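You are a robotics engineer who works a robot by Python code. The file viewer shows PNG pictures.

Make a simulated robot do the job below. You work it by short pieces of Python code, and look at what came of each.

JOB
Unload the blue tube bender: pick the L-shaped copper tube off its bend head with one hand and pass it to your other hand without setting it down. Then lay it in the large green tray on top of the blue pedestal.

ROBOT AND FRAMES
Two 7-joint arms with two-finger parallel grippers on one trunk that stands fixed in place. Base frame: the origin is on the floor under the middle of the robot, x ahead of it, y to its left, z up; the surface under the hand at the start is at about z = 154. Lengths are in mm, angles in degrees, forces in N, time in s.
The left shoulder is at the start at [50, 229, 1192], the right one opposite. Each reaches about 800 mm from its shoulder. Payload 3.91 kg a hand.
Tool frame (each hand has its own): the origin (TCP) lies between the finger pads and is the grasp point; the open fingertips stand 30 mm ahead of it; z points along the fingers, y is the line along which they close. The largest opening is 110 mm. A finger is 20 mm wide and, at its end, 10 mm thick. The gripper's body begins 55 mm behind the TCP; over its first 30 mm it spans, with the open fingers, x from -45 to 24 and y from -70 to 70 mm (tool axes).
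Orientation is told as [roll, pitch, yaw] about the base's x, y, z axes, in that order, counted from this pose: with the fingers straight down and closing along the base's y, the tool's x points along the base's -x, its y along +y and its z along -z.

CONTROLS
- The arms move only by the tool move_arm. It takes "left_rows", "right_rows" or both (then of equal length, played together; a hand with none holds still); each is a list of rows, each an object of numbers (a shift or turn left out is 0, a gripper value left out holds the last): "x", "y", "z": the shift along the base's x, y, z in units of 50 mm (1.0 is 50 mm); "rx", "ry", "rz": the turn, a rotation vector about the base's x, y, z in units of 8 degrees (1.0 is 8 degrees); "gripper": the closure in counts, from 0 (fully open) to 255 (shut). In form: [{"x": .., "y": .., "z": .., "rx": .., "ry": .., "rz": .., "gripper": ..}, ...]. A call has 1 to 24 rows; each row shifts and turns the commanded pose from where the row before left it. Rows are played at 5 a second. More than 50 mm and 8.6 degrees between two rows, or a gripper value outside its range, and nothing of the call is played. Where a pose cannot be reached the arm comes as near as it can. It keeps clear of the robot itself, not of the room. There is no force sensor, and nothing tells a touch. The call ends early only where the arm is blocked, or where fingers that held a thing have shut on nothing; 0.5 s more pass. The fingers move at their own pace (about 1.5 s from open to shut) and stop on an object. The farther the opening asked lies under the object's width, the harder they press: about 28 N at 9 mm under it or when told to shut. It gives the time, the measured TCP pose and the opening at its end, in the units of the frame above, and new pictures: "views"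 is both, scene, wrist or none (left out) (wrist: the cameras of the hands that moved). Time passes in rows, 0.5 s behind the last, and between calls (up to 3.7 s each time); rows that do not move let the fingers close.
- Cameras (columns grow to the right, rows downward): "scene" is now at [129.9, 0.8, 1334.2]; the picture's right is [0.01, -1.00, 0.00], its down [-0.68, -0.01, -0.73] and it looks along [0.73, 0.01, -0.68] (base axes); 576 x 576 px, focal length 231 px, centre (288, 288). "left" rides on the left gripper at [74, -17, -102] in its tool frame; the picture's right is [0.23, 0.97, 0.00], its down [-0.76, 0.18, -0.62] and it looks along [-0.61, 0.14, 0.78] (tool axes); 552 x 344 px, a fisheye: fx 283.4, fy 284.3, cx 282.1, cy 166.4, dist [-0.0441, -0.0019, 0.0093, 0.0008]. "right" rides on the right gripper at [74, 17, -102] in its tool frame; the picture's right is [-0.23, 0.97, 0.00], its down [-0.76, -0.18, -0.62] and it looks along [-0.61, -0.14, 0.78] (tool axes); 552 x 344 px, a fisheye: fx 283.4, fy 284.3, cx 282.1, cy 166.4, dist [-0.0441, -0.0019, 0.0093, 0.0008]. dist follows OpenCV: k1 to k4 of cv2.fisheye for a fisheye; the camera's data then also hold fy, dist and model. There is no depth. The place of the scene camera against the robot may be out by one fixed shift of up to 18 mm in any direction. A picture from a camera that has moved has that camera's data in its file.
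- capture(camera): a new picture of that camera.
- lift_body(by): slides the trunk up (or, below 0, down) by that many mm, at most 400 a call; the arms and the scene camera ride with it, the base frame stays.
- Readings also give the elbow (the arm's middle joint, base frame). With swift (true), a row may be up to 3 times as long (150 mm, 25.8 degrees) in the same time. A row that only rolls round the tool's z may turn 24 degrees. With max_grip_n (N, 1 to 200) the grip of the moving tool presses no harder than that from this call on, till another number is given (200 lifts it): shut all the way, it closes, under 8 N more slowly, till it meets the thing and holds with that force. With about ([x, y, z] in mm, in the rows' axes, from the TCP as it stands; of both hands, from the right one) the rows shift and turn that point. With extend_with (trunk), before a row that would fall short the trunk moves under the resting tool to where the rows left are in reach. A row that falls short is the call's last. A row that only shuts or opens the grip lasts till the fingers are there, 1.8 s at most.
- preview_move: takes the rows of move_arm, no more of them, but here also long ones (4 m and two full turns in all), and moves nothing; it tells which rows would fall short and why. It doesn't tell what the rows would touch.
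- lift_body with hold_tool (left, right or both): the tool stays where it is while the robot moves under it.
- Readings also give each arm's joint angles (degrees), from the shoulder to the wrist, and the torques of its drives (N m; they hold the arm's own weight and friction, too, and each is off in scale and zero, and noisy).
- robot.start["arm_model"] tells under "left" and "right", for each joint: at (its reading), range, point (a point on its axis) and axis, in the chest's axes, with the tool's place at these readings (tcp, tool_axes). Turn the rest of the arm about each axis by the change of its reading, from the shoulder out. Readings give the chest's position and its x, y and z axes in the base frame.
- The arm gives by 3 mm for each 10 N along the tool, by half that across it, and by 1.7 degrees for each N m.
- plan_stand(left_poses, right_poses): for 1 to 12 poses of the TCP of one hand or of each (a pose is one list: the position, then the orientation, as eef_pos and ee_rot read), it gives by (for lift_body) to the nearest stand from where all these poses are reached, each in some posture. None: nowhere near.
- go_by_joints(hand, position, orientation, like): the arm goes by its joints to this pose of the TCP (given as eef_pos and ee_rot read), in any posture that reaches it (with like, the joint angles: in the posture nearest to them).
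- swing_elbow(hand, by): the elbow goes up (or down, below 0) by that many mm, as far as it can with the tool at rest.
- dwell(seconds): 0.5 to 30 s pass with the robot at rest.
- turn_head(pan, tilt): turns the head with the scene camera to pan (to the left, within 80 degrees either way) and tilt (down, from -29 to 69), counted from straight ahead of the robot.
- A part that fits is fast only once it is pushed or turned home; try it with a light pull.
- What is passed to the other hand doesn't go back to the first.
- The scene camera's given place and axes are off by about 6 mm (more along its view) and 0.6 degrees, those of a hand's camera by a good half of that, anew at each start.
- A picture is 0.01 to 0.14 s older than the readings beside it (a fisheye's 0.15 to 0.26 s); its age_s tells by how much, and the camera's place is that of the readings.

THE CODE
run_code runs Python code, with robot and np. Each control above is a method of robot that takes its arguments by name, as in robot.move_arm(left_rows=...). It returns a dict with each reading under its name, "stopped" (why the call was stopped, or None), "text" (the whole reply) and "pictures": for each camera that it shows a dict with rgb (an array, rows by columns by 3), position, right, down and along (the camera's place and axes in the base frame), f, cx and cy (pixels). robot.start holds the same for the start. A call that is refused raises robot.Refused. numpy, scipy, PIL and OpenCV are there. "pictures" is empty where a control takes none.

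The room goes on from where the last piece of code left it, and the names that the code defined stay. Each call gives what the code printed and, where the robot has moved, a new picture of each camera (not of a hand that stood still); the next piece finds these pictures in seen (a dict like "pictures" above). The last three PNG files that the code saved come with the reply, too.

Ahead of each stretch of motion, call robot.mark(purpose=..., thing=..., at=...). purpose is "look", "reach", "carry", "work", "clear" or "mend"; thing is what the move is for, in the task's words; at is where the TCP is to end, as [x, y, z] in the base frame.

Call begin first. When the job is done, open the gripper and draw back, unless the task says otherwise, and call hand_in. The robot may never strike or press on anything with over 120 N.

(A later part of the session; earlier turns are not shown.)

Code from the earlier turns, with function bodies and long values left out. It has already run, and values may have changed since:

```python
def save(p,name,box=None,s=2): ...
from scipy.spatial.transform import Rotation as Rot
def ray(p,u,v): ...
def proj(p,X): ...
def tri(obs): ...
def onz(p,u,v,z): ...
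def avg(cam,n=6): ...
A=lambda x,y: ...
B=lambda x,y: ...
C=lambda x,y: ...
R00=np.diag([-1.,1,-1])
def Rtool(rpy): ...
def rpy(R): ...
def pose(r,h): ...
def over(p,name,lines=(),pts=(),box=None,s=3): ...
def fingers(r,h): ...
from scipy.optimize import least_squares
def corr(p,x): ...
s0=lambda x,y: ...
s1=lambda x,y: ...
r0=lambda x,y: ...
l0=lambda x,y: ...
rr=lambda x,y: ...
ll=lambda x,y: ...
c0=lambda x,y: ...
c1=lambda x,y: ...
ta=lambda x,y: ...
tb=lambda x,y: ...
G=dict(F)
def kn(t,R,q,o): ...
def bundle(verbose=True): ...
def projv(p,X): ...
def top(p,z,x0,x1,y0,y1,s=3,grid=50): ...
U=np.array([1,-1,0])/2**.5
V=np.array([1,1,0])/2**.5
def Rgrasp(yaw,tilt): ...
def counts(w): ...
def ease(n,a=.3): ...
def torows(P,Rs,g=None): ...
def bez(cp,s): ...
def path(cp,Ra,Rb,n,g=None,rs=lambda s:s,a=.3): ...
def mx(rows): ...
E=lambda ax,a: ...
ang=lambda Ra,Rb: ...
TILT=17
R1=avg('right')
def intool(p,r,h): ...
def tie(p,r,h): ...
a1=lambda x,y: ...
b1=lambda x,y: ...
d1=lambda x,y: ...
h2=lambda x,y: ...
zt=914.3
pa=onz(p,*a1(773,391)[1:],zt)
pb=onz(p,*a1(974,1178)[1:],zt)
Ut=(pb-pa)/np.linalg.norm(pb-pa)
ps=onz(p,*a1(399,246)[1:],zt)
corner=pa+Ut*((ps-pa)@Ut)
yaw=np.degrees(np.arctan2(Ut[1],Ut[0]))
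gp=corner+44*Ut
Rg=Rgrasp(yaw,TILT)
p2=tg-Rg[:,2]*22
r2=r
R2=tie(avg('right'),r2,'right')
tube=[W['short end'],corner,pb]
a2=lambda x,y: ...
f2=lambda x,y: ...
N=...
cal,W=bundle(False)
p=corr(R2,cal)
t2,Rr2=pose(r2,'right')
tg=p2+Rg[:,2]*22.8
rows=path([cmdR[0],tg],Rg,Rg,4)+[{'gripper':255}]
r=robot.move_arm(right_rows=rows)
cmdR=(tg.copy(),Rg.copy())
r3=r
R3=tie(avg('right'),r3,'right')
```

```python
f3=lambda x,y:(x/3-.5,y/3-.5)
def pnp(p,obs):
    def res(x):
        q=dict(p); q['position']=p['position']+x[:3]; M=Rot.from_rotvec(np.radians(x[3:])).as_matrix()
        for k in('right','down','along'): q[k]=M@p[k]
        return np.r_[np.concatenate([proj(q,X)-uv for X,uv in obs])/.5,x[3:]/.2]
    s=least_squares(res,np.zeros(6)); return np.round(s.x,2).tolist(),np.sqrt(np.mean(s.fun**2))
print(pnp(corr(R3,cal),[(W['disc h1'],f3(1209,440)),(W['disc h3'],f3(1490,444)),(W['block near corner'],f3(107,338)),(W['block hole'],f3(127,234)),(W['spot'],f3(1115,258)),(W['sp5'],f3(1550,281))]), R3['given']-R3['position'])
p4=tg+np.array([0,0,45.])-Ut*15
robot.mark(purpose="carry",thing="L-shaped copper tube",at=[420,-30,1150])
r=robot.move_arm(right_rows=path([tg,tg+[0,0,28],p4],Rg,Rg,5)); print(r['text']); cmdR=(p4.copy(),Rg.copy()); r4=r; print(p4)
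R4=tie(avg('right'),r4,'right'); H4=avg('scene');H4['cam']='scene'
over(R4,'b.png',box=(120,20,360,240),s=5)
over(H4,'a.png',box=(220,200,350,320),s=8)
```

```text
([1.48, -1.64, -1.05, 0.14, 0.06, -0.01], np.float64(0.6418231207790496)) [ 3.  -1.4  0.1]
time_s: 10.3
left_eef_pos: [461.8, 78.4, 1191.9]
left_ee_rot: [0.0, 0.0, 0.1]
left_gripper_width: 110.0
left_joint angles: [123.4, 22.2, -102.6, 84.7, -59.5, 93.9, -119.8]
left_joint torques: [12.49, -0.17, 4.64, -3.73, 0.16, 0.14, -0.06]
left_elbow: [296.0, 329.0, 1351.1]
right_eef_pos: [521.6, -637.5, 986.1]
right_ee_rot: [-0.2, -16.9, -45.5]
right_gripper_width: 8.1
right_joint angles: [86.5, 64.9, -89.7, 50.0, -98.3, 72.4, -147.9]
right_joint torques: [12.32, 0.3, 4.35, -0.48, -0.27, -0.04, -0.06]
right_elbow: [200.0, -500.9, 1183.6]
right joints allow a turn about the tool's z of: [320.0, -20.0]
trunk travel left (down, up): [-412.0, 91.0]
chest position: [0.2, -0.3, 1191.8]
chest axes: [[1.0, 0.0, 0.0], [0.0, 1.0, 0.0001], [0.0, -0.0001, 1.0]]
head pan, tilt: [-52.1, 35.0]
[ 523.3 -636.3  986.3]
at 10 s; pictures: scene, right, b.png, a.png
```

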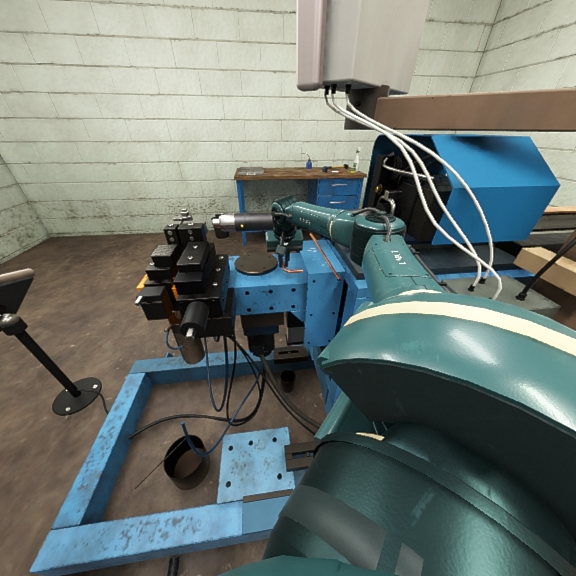

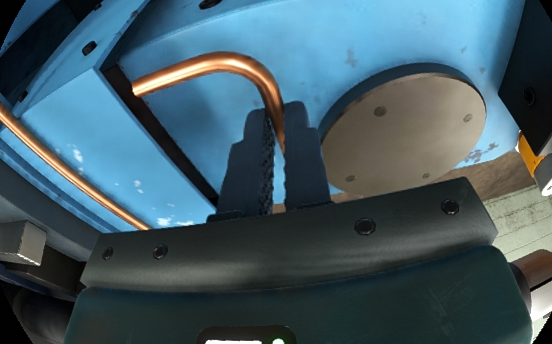

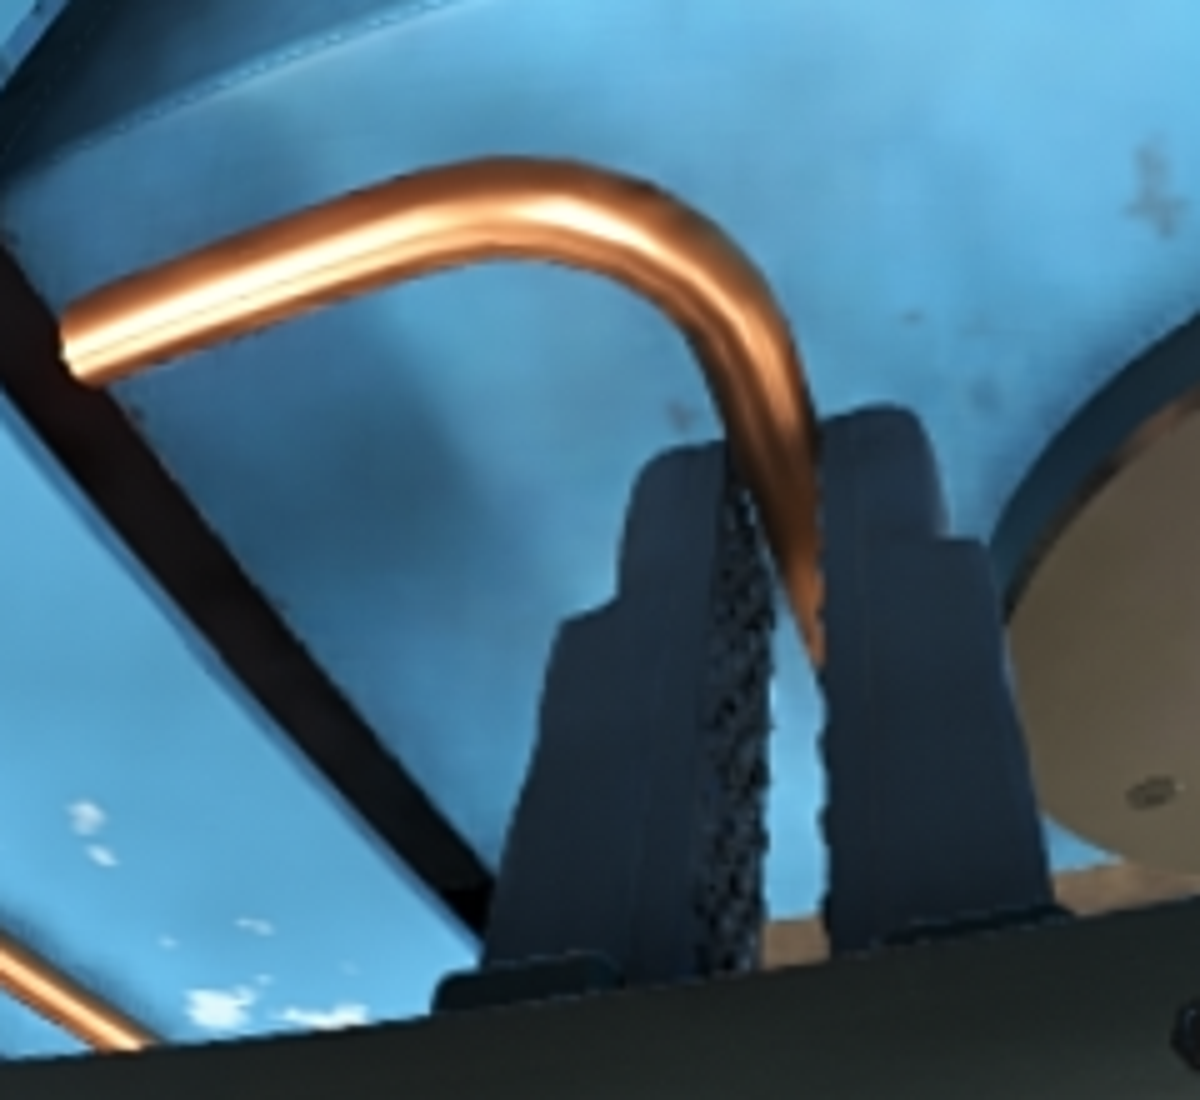

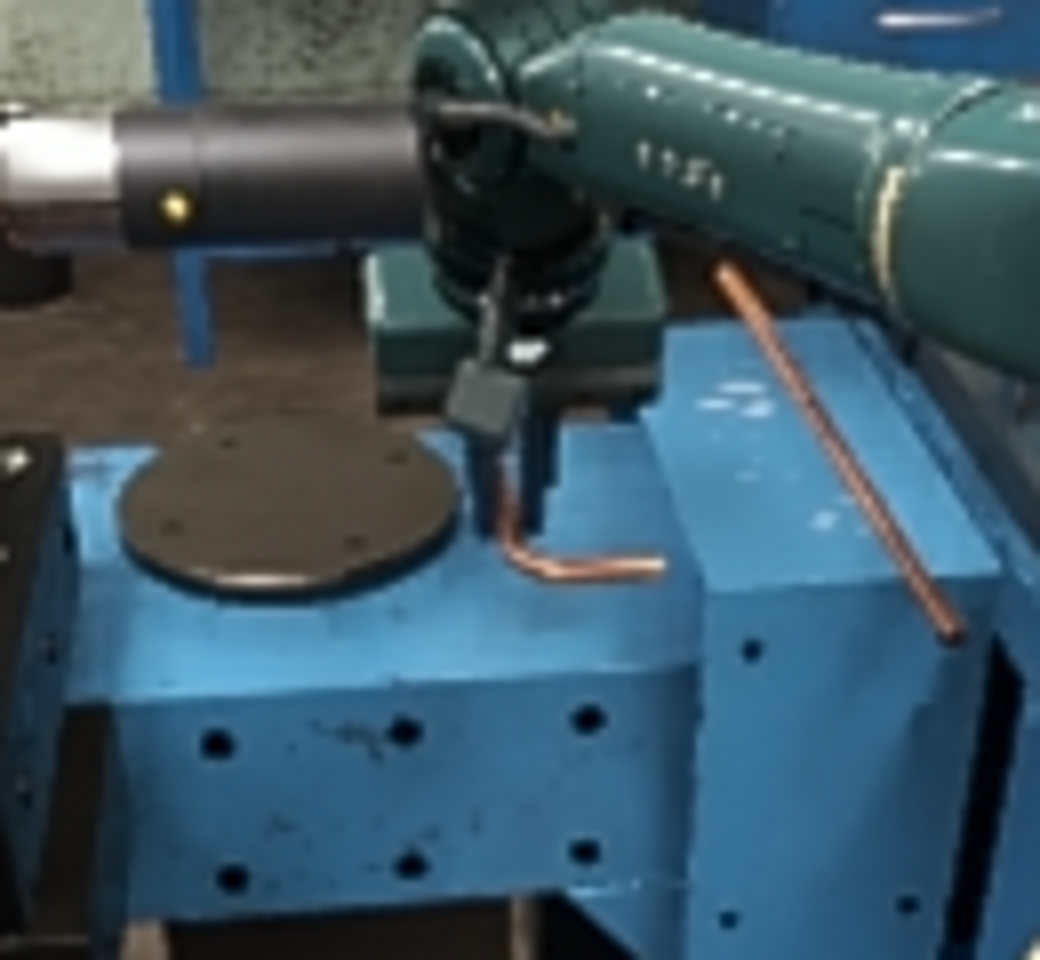

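```python
# tube in the right tool frame
tubeT=np.array([Rg.T@(X-tg) for X in (W['short end'],corner,pb)]); print(tubeT)
dn=30; hp=np.array([420,0,1150.]); ax=E('y',dn)@np.array([1.,0,0])
RhR=E('y',dn)@E('x',90)@Rgrasp(0,TILT); RhL=E('y',dn)@E('x',-90)@Rgrasp(0,0)
pR=hp-RhR[:,2]*28; pL=hp+ax*46-RhL[:,2]*24; preL=pL-RhL[:,2]*60
n=24
cpR=[p4,p4-Ut*210+[0,0,35],np.array([410,-260,1150.]),pR]
sm=lambda s:np.clip((s-.12)/.88,0,1)
rowsR=path(cpR,Rg,RhR,n,rs=sm,a=.25)
tL0,RL0=np.array([462,78,1192.]),R00.copy()
rowsL=path([tL0,np.array([462,125,1160.]),preL],tL0*0+0 if False else RL0,RhL,n,g=counts(45),a=.25)
print(mx(rowsR),mx(rowsL))
def boxd(X,lo,hi):
    q=np.array([X@U,X@V,X[2]]); return np.linalg.norm(np.maximum(0,np.maximum(np.array(lo)-q,q-np.array(hi))))
boxes={'spindle':((880,-600,1040),(980,140,1120)),'clamp':((630,105,800),(1100,380,990)),'clampup':((670,145,800),(1100,380,1085)),'cyl':((520,130,900),(640,215,995)),'block':((760,-290,700),(1030,-155,958)),'straight':((705,-250,950),(1050,-230,968))}
rv=Rot.from_matrix(RhR@Rg.T).as_rotvec(); md={k:1e9 for k in boxes}
pts=[tubeT[0]]+[tubeT[1]+(tubeT[2]-tubeT[1])*k for k in np.linspace(0,1,8)]+[np.array([x,y,z]) for x in(-45,30) for y in(-75,75) for z in(-55,-110)]+[np.array([100,17,-95.])]+[np.array([x,y,-200]) for x in(-60,60) for y in(-60,60)]
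for s in np.linspace(0,1,60):
    t=bez(cpR,s); R=Rot.from_rotvec(rv*sm(s)).as_matrix()@Rg
    for k,b in boxes.items(): md[k]=min(md[k],min(boxd(t+R@q,*b) for q in pts))
print({k:round(v) for k,v in md.items()}); print(pR,pL,preL)
print(robot.preview_move(right_rows=rowsR,left_rows=rowsL)['text'])
```

```text
[[  43.9  -61.5   13.3]
 [  42.1    0.    15.3]
 [-141.7   -0.    71.5]]
(np.float64(38.7), np.float64(5.7)) (np.float64(4.9), np.float64(5.2))
{'spindle': 32, 'clamp': 21, 'clampup': 43, 'cyl': 23, 'block': 14, 'straight': 89}
[ 412.9  -26.8 1154.1] [ 459.8   24.  1127. ] [ 459.8   84.  1127. ]
every row is in reach
at 10 s; pictures: scene
```

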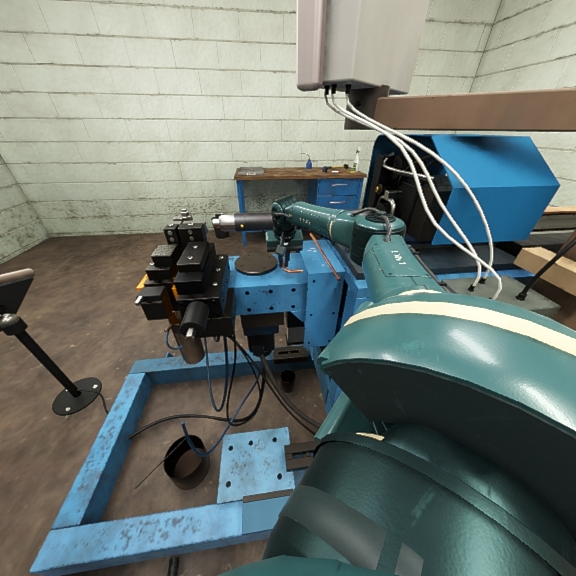

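```python
def clear(cpR,sm):
    md={k:1e9 for k in boxes}
    for s in np.linspace(0,1,60):
        t=bez(cpR,s); R=Rot.from_rotvec(rv*sm(s)).as_matrix()@Rg
        for k,b in boxes.items(): md[k]=min(md[k],min(boxd(t+R@q,*b) for q in pts))
    return {k:round(v) for k,v in md.items()}
for a_,z_,c in [(250,50,(370,-290,1175)),(270,55,(360,-300,1185)),(250,60,(380,-330,1190))]:
    cp=[p4,p4-Ut*a_+[0,0,z_],np.array(c,float),pR]; print(a_,z_,c,clear(cp,sm),[bez(cp,s) for s in(.25,.5,.75)])
```

```text
250 50 (370, -290, 1175) {'spindle': 32, 'clamp': 41, 'clampup': 68, 'cyl': 42, 'block': 14, 'straight': 89} [array([ 426.2, -502.7, 1036.5]), array([ 386.4, -363.3, 1096.8]), array([ 387.5, -208. , 1143.7])]
270 55 (360, -300, 1185) {'spindle': 32, 'clamp': 49, 'clampup': 76, 'cyl': 50, 'block': 14, 'straight': 89} [array([ 418.9, -498.1, 1040. ]), array([ 377.4, -361.7, 1102.4]), array([ 381.3, -210.2, 1148.6])]
250 60 (380, -330, 1190) {'spindle': 32, 'clamp': 52, 'clampup': 63, 'cyl': 54, 'block': 14, 'straight': 89} [array([ 427.6, -508.4, 1042.9]), array([ 390.2, -378.3, 1106.1]), array([ 391.7, -224.8, 1151.5])]
at 10 s; pictures: none, as the robot has not moved
```

```python
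cpR=[p4,p4-Ut*255+[0,0,58],np.array([378,-325,1188.]),pR]
rowsR=path(cpR,Rg,RhR,24,rs=sm,a=.25); print(mx(rowsR))
pv=robot.preview_move(right_rows=rowsR,left_rows=rowsL)['text']; print(pv)
if 'every row' in pv:
    robot.mark(purpose="carry",thing="L-shaped copper tube",at=pR.tolist())
    r=robot.move_arm(right_rows=rowsR,left_rows=rowsL); print(r['stopped'])
    cmdR=(pR.copy(),RhR.copy()); cmdL=(preL.copy(),RhL.copy())
    robot.mark(purpose="look",thing="L-shaped copper tube",at=pR.tolist())
    r=robot.turn_head(pan=8,tilt=40); print(r['text']); r5=r
    print(pR,preL,ang(pose(r,'right')[1],RhR),ang(pose(r,'left')[1],RhL))
    R5=tie(avg('right'),r,'right'); L5=tie(avg('left'),r,'left'); H5=avg('scene');H5['cam']='scene'
    t,R=pose(r,'right'); tb5=[t+R@q for q in tubeT]; ln=[tb5]+fingers(r,'right')+fingers(r,'left')
    over(corr(L5,cal),'a.png',ln,s=3); over(corr(R5,cal),'b.png',ln,s=3); over(corr(H5,cal),'c.png',ln,box=(200,200,420,360),s=6)
```

```text
(np.float64(40.6), np.float64(5.7))
every row is in reach
None
time_s: 17.3
left_eef_pos: [460.0, 83.0, 1127.6]
left_ee_rot: [-89.8, 30.1, 0.0]
left_gripper_width: 44.9
left_joint angles: [71.1, 55.0, -77.0, 101.3, -10.8, 45.0, -150.3]
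left_joint torques: [11.01, 1.43, 6.67, 0.23, 0.72, 0.08, 0.0]
left_elbow: [234.3, 471.9, 1133.7]
right_eef_pos: [413.6, -25.7, 1154.5]
right_ee_rot: [80.1, 28.6, -19.6]
right_gripper_width: 8.1
right_joint angles: [86.7, 57.2, -88.5, 125.1, -52.2, 11.3, -101.5]
right_joint torques: [10.33, 0.31, 5.85, 0.12, -0.05, -0.68, -0.01]
right_elbow: [233.6, -479.4, 1181.6]
trunk travel left (down, up): [-412.0, 91.0]
chest position: [0.2, -0.2, 1192.2]
chest axes: [[1.0, 0.0, 0.0], [0.0, 1.0, 0.0], [0.0, 0.0, 1.0]]
head pan, tilt: [8.0, 40.1]
[ 412.9  -26.8 1154.1] [ 459.8   84.  1127. ] 0.3 0.2
at 17 s; pictures: scene, right, left, a.png, b.png, c.png
```

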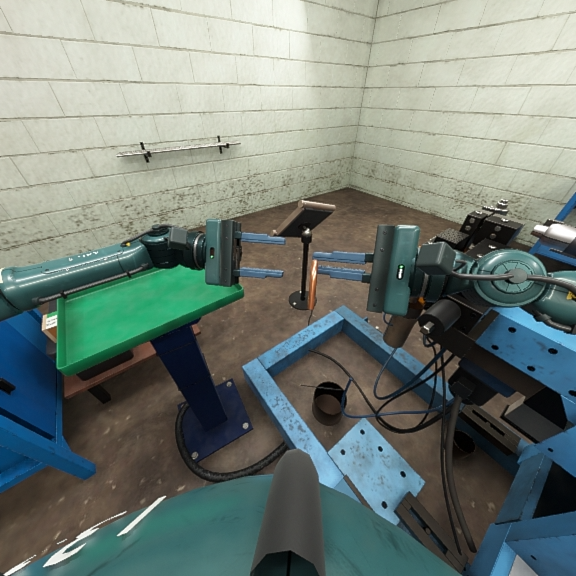

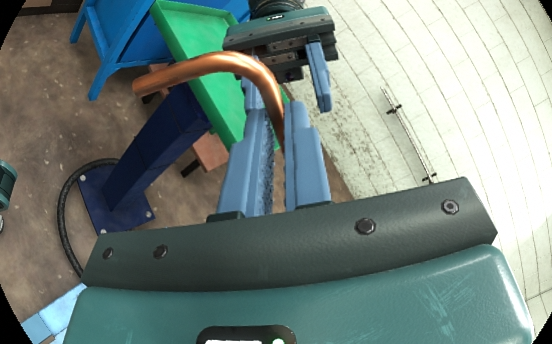

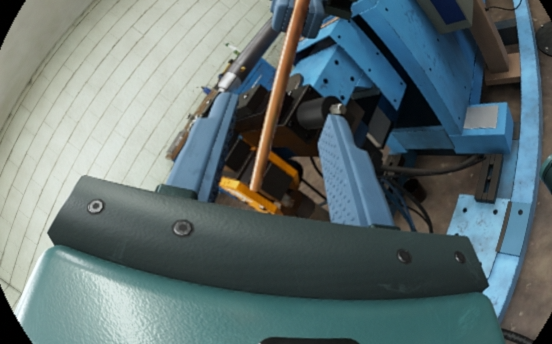

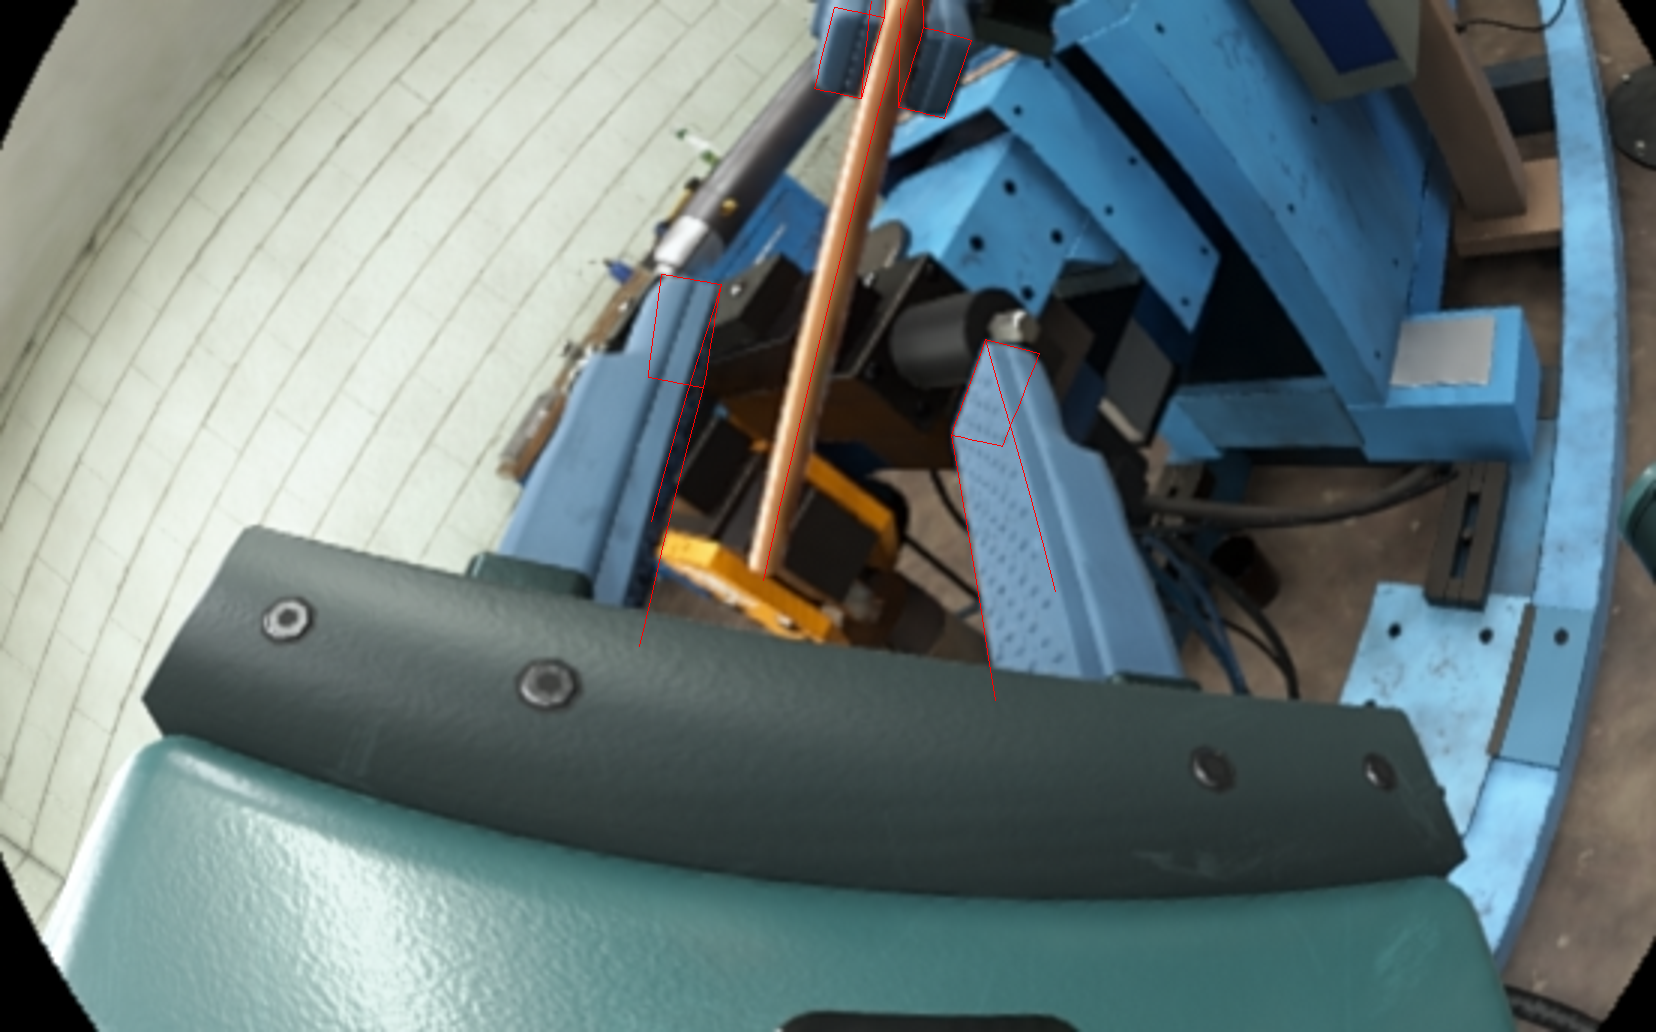

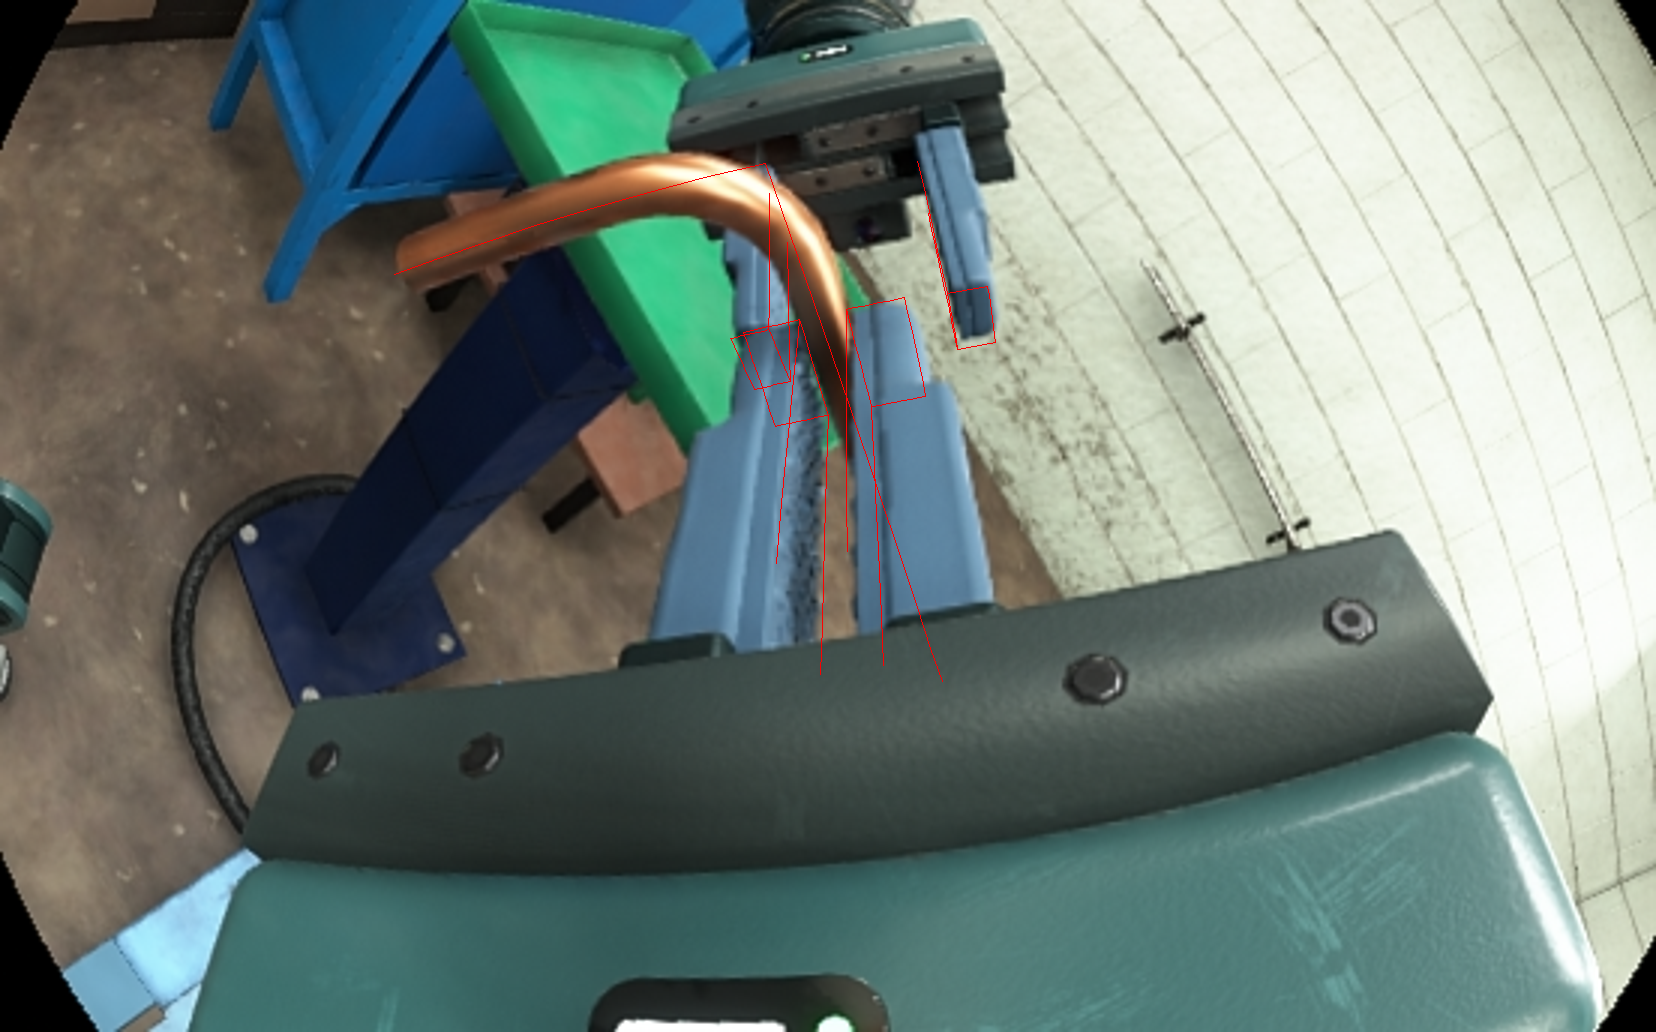

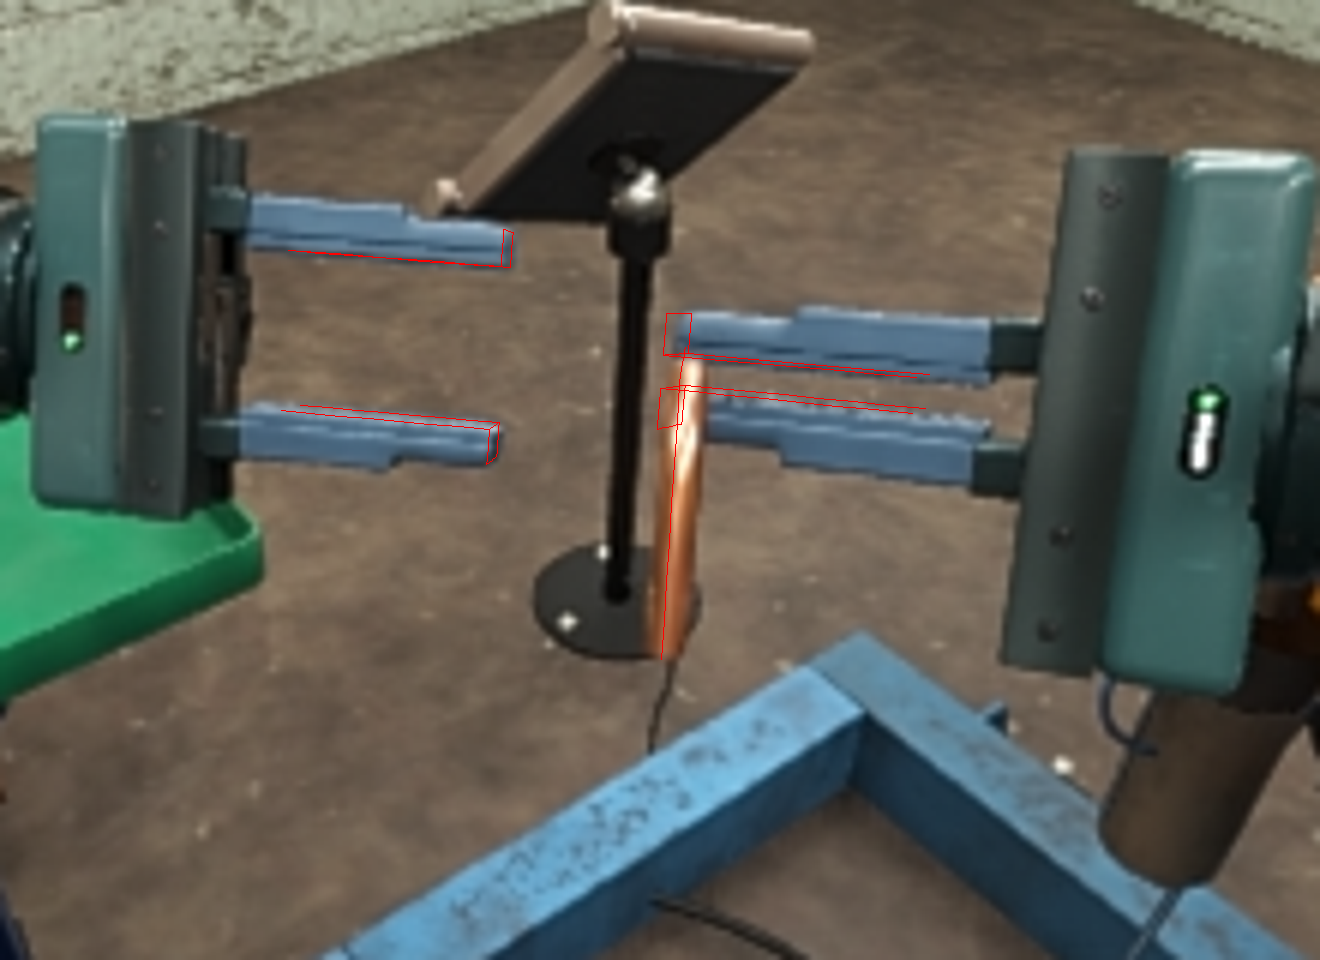

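```python
tl,Rl=pose(r5,'left'); q=np.array([Rl.T@(X-tl) for X in tb5]); print(q)
k=q[1,0]/(q[1,0]-q[2,0]); c=q[1]+(q[2]-q[1])*k; print(c)
adv=c[2]+1.5-24; print(adv)
pL=preL+RhL@np.array([0,c[1],adv])
robot.mark(purpose="reach",thing="L-shaped copper tube",at=pL.tolist())
r=robot.move_arm(left_rows=path([preL,pL],RhL,RhL,5)+[{'gripper':255}]); print(r['text']); r6=r; cmdL=(pL.copy(),RhL.copy()); print(pL)
R6=tie(avg('right'),r,'right'); L6=tie(avg('left'),r,'left'); H6=avg('scene');H6['cam']='scene'
t,R=pose(r,'right'); tb6=[t+R@q for q in tubeT]; ln=[tb6]+fingers(r,'right')+fingers(r,'left')
over(corr(L6,cal),'a.png',ln,s=3); over(R6,'b.png',box=(120,20,360,240),s=5); over(corr(H6,cal),'c.png',box=(200,200,420,360),s=6)
```

```text
[[  91.7   61.3   83.5]
 [  89.3   -0.2   81.7]
 [-102.8   -0.1   82.1]]
[ 0.  -0.2 81.9]
59.352953054086456
time_s: 19.5
left_eef_pos: [461.4, 23.6, 1126.8]
left_ee_rot: [-90.0, 30.2, -0.1]
left_gripper_width: 8.2
left_joint angles: [72.9, 47.2, -79.2, 101.8, -12.3, 36.7, -149.1]
left_joint torques: [12.58, 0.8, 6.77, 0.27, 0.73, -0.07, -0.11]
left_elbow: [267.1, 443.4, 1128.3]
right_eef_pos: [413.8, -25.7, 1154.7]
right_ee_rot: [80.2, 28.6, -19.6]
right_gripper_width: 8.1
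right_joint angles: [87.1, 57.2, -88.6, 125.1, -52.2, 11.3, -101.3]
right_joint torques: [10.17, 0.47, 5.35, 0.42, -0.07, -0.56, 0.02]
right_elbow: [235.5, -478.3, 1181.7]
left joints allow a turn about the tool's z of: [60.0, -360.0]
trunk travel left (down, up): [-412.0, 91.0]
chest position: [-0.7, -0.5, 1190.4]
chest axes: [[1.0, 0.0, 0.0], [0.0, 1.0, 0.0], [0.0, 0.0, 1.0]]
head pan, tilt: [8.0, 40.1]
[ 459.9   24.6 1127.1]
at 20 s; pictures: scene, left, a.png, b.png, c.png
```

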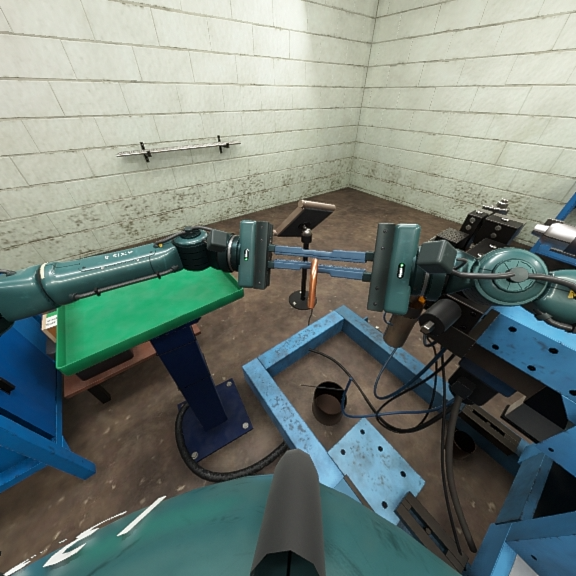

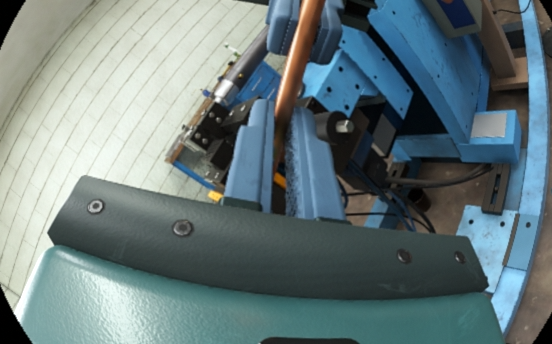

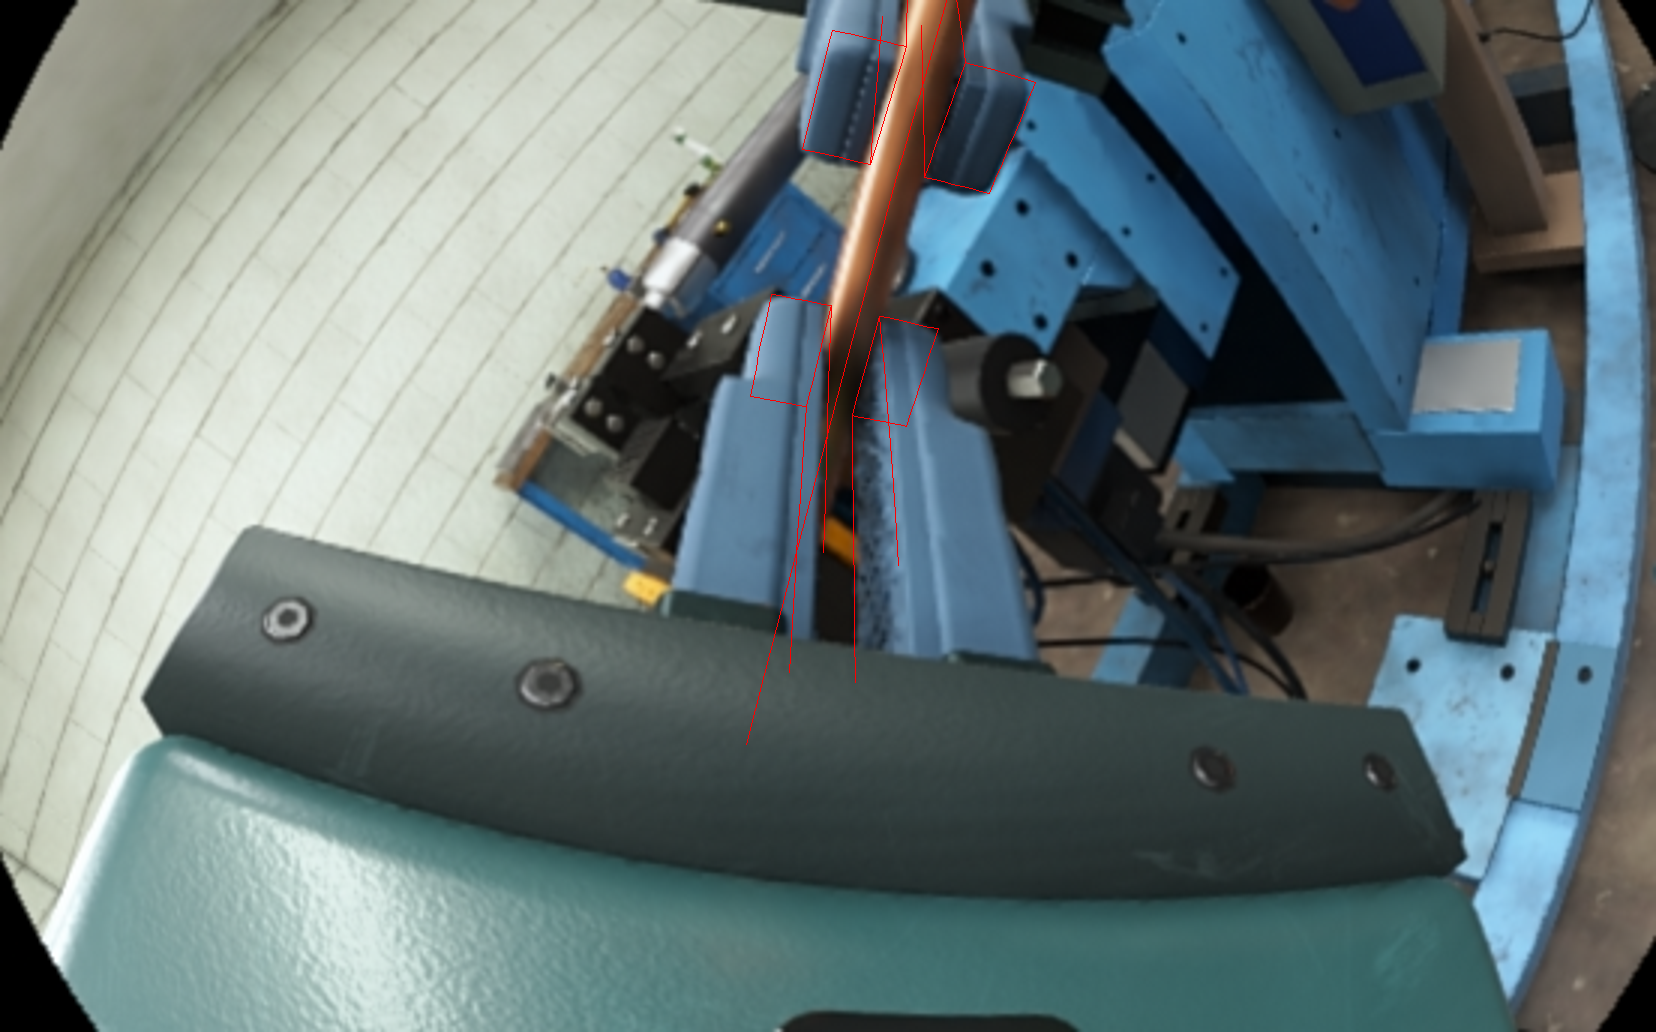

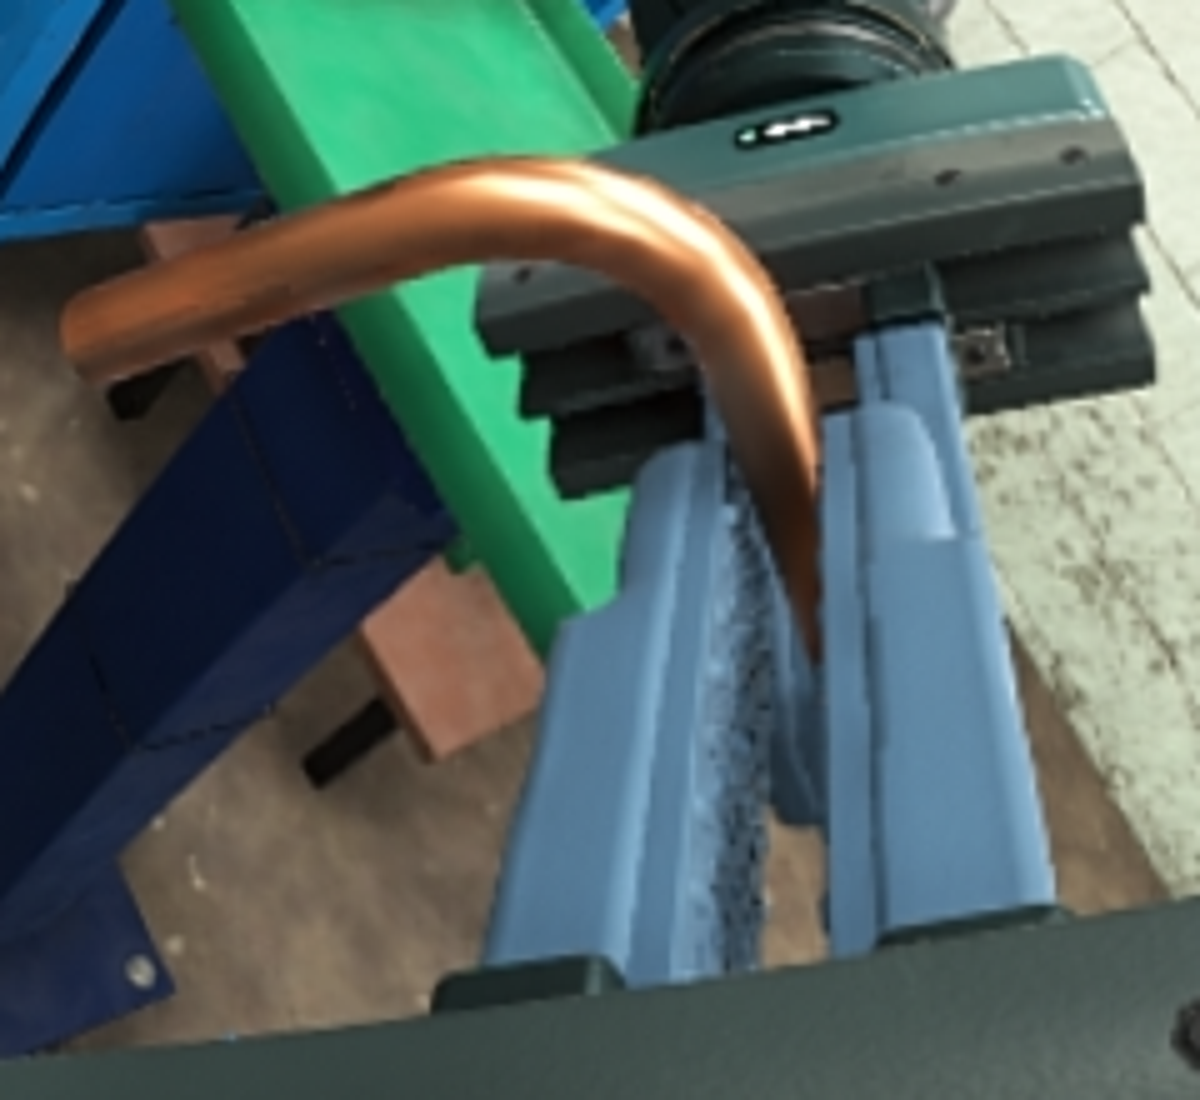

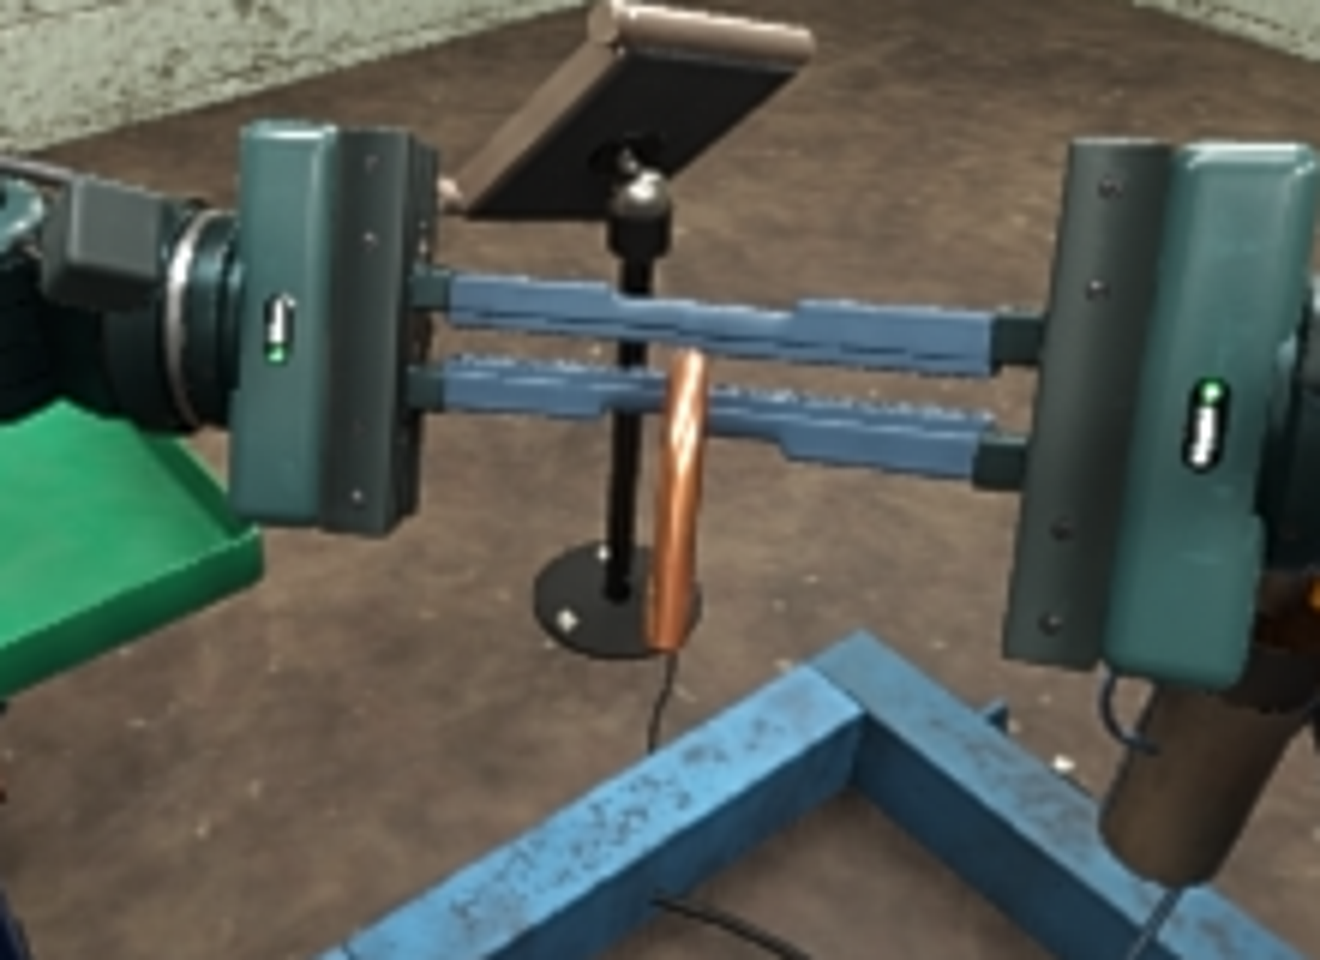

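```python
pR2=pR+np.array([-10,-75,5.])
robot.mark(purpose="clear",thing="L-shaped copper tube",at=pR2.tolist())
r=robot.move_arm(right_rows=[{'gripper':counts(40)}]+path([pR,pR2],RhR,RhR,5)); print(r['text']); r7=r; cmdR=(pR2.copy(),RhR.copy())
R7=tie(avg('right'),r,'right'); L7=tie(avg('left'),r,'left'); H7=avg('scene');H7['cam']='scene'
tubeL=np.array([[91.7,61.3,25.],[89.3,0,24],[-102.8,0,24]])
t,R=pose(r,'left'); tb7=[t+R@q for q in tubeL]; ln=[tb7]+fingers(r,'left')
over(corr(R7,cal),'b.png',ln,s=3); over(corr(H7,cal),'c.png',ln,box=(200,200,420,360),s=6); over(H7,'a.png',box=(30,240,270,400),s=6)
```

```text
time_s: 21.9
left_eef_pos: [461.6, 23.6, 1126.9]
left_ee_rot: [-90.0, 30.2, -0.1]
left_gripper_width: 8.2
left_joint angles: [72.9, 47.2, -79.2, 101.8, -12.3, 36.7, -149.1]
left_joint torques: [12.19, 0.13, 6.1, 0.52, 0.76, -0.02, -0.12]
left_elbow: [267.1, 443.4, 1128.3]
right_eef_pos: [404.1, -102.0, 1159.2]
right_ee_rot: [80.2, 28.5, -19.7]
right_gripper_width: 40.1
right_joint angles: [71.5, 70.7, -70.1, 126.4, -37.8, 24.9, -117.4]
right_joint torques: [8.36, 1.57, 5.45, -0.07, 0.2, -0.35, -0.06]
right_elbow: [167.0, -515.2, 1160.2]
right joints allow a turn about the tool's z of: [360.0, -80.0]
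trunk travel left (down, up): [-412.0, 91.0]
chest position: [-0.7, -0.5, 1190.4]
chest axes: [[1.0, 0.0, 0.0], [0.0, 1.0, 0.0], [0.0, 0.0, 1.0]]
head pan, tilt: [8.0, 40.1]
at 22 s; pictures: scene, right, b.png, c.png, a.png
```

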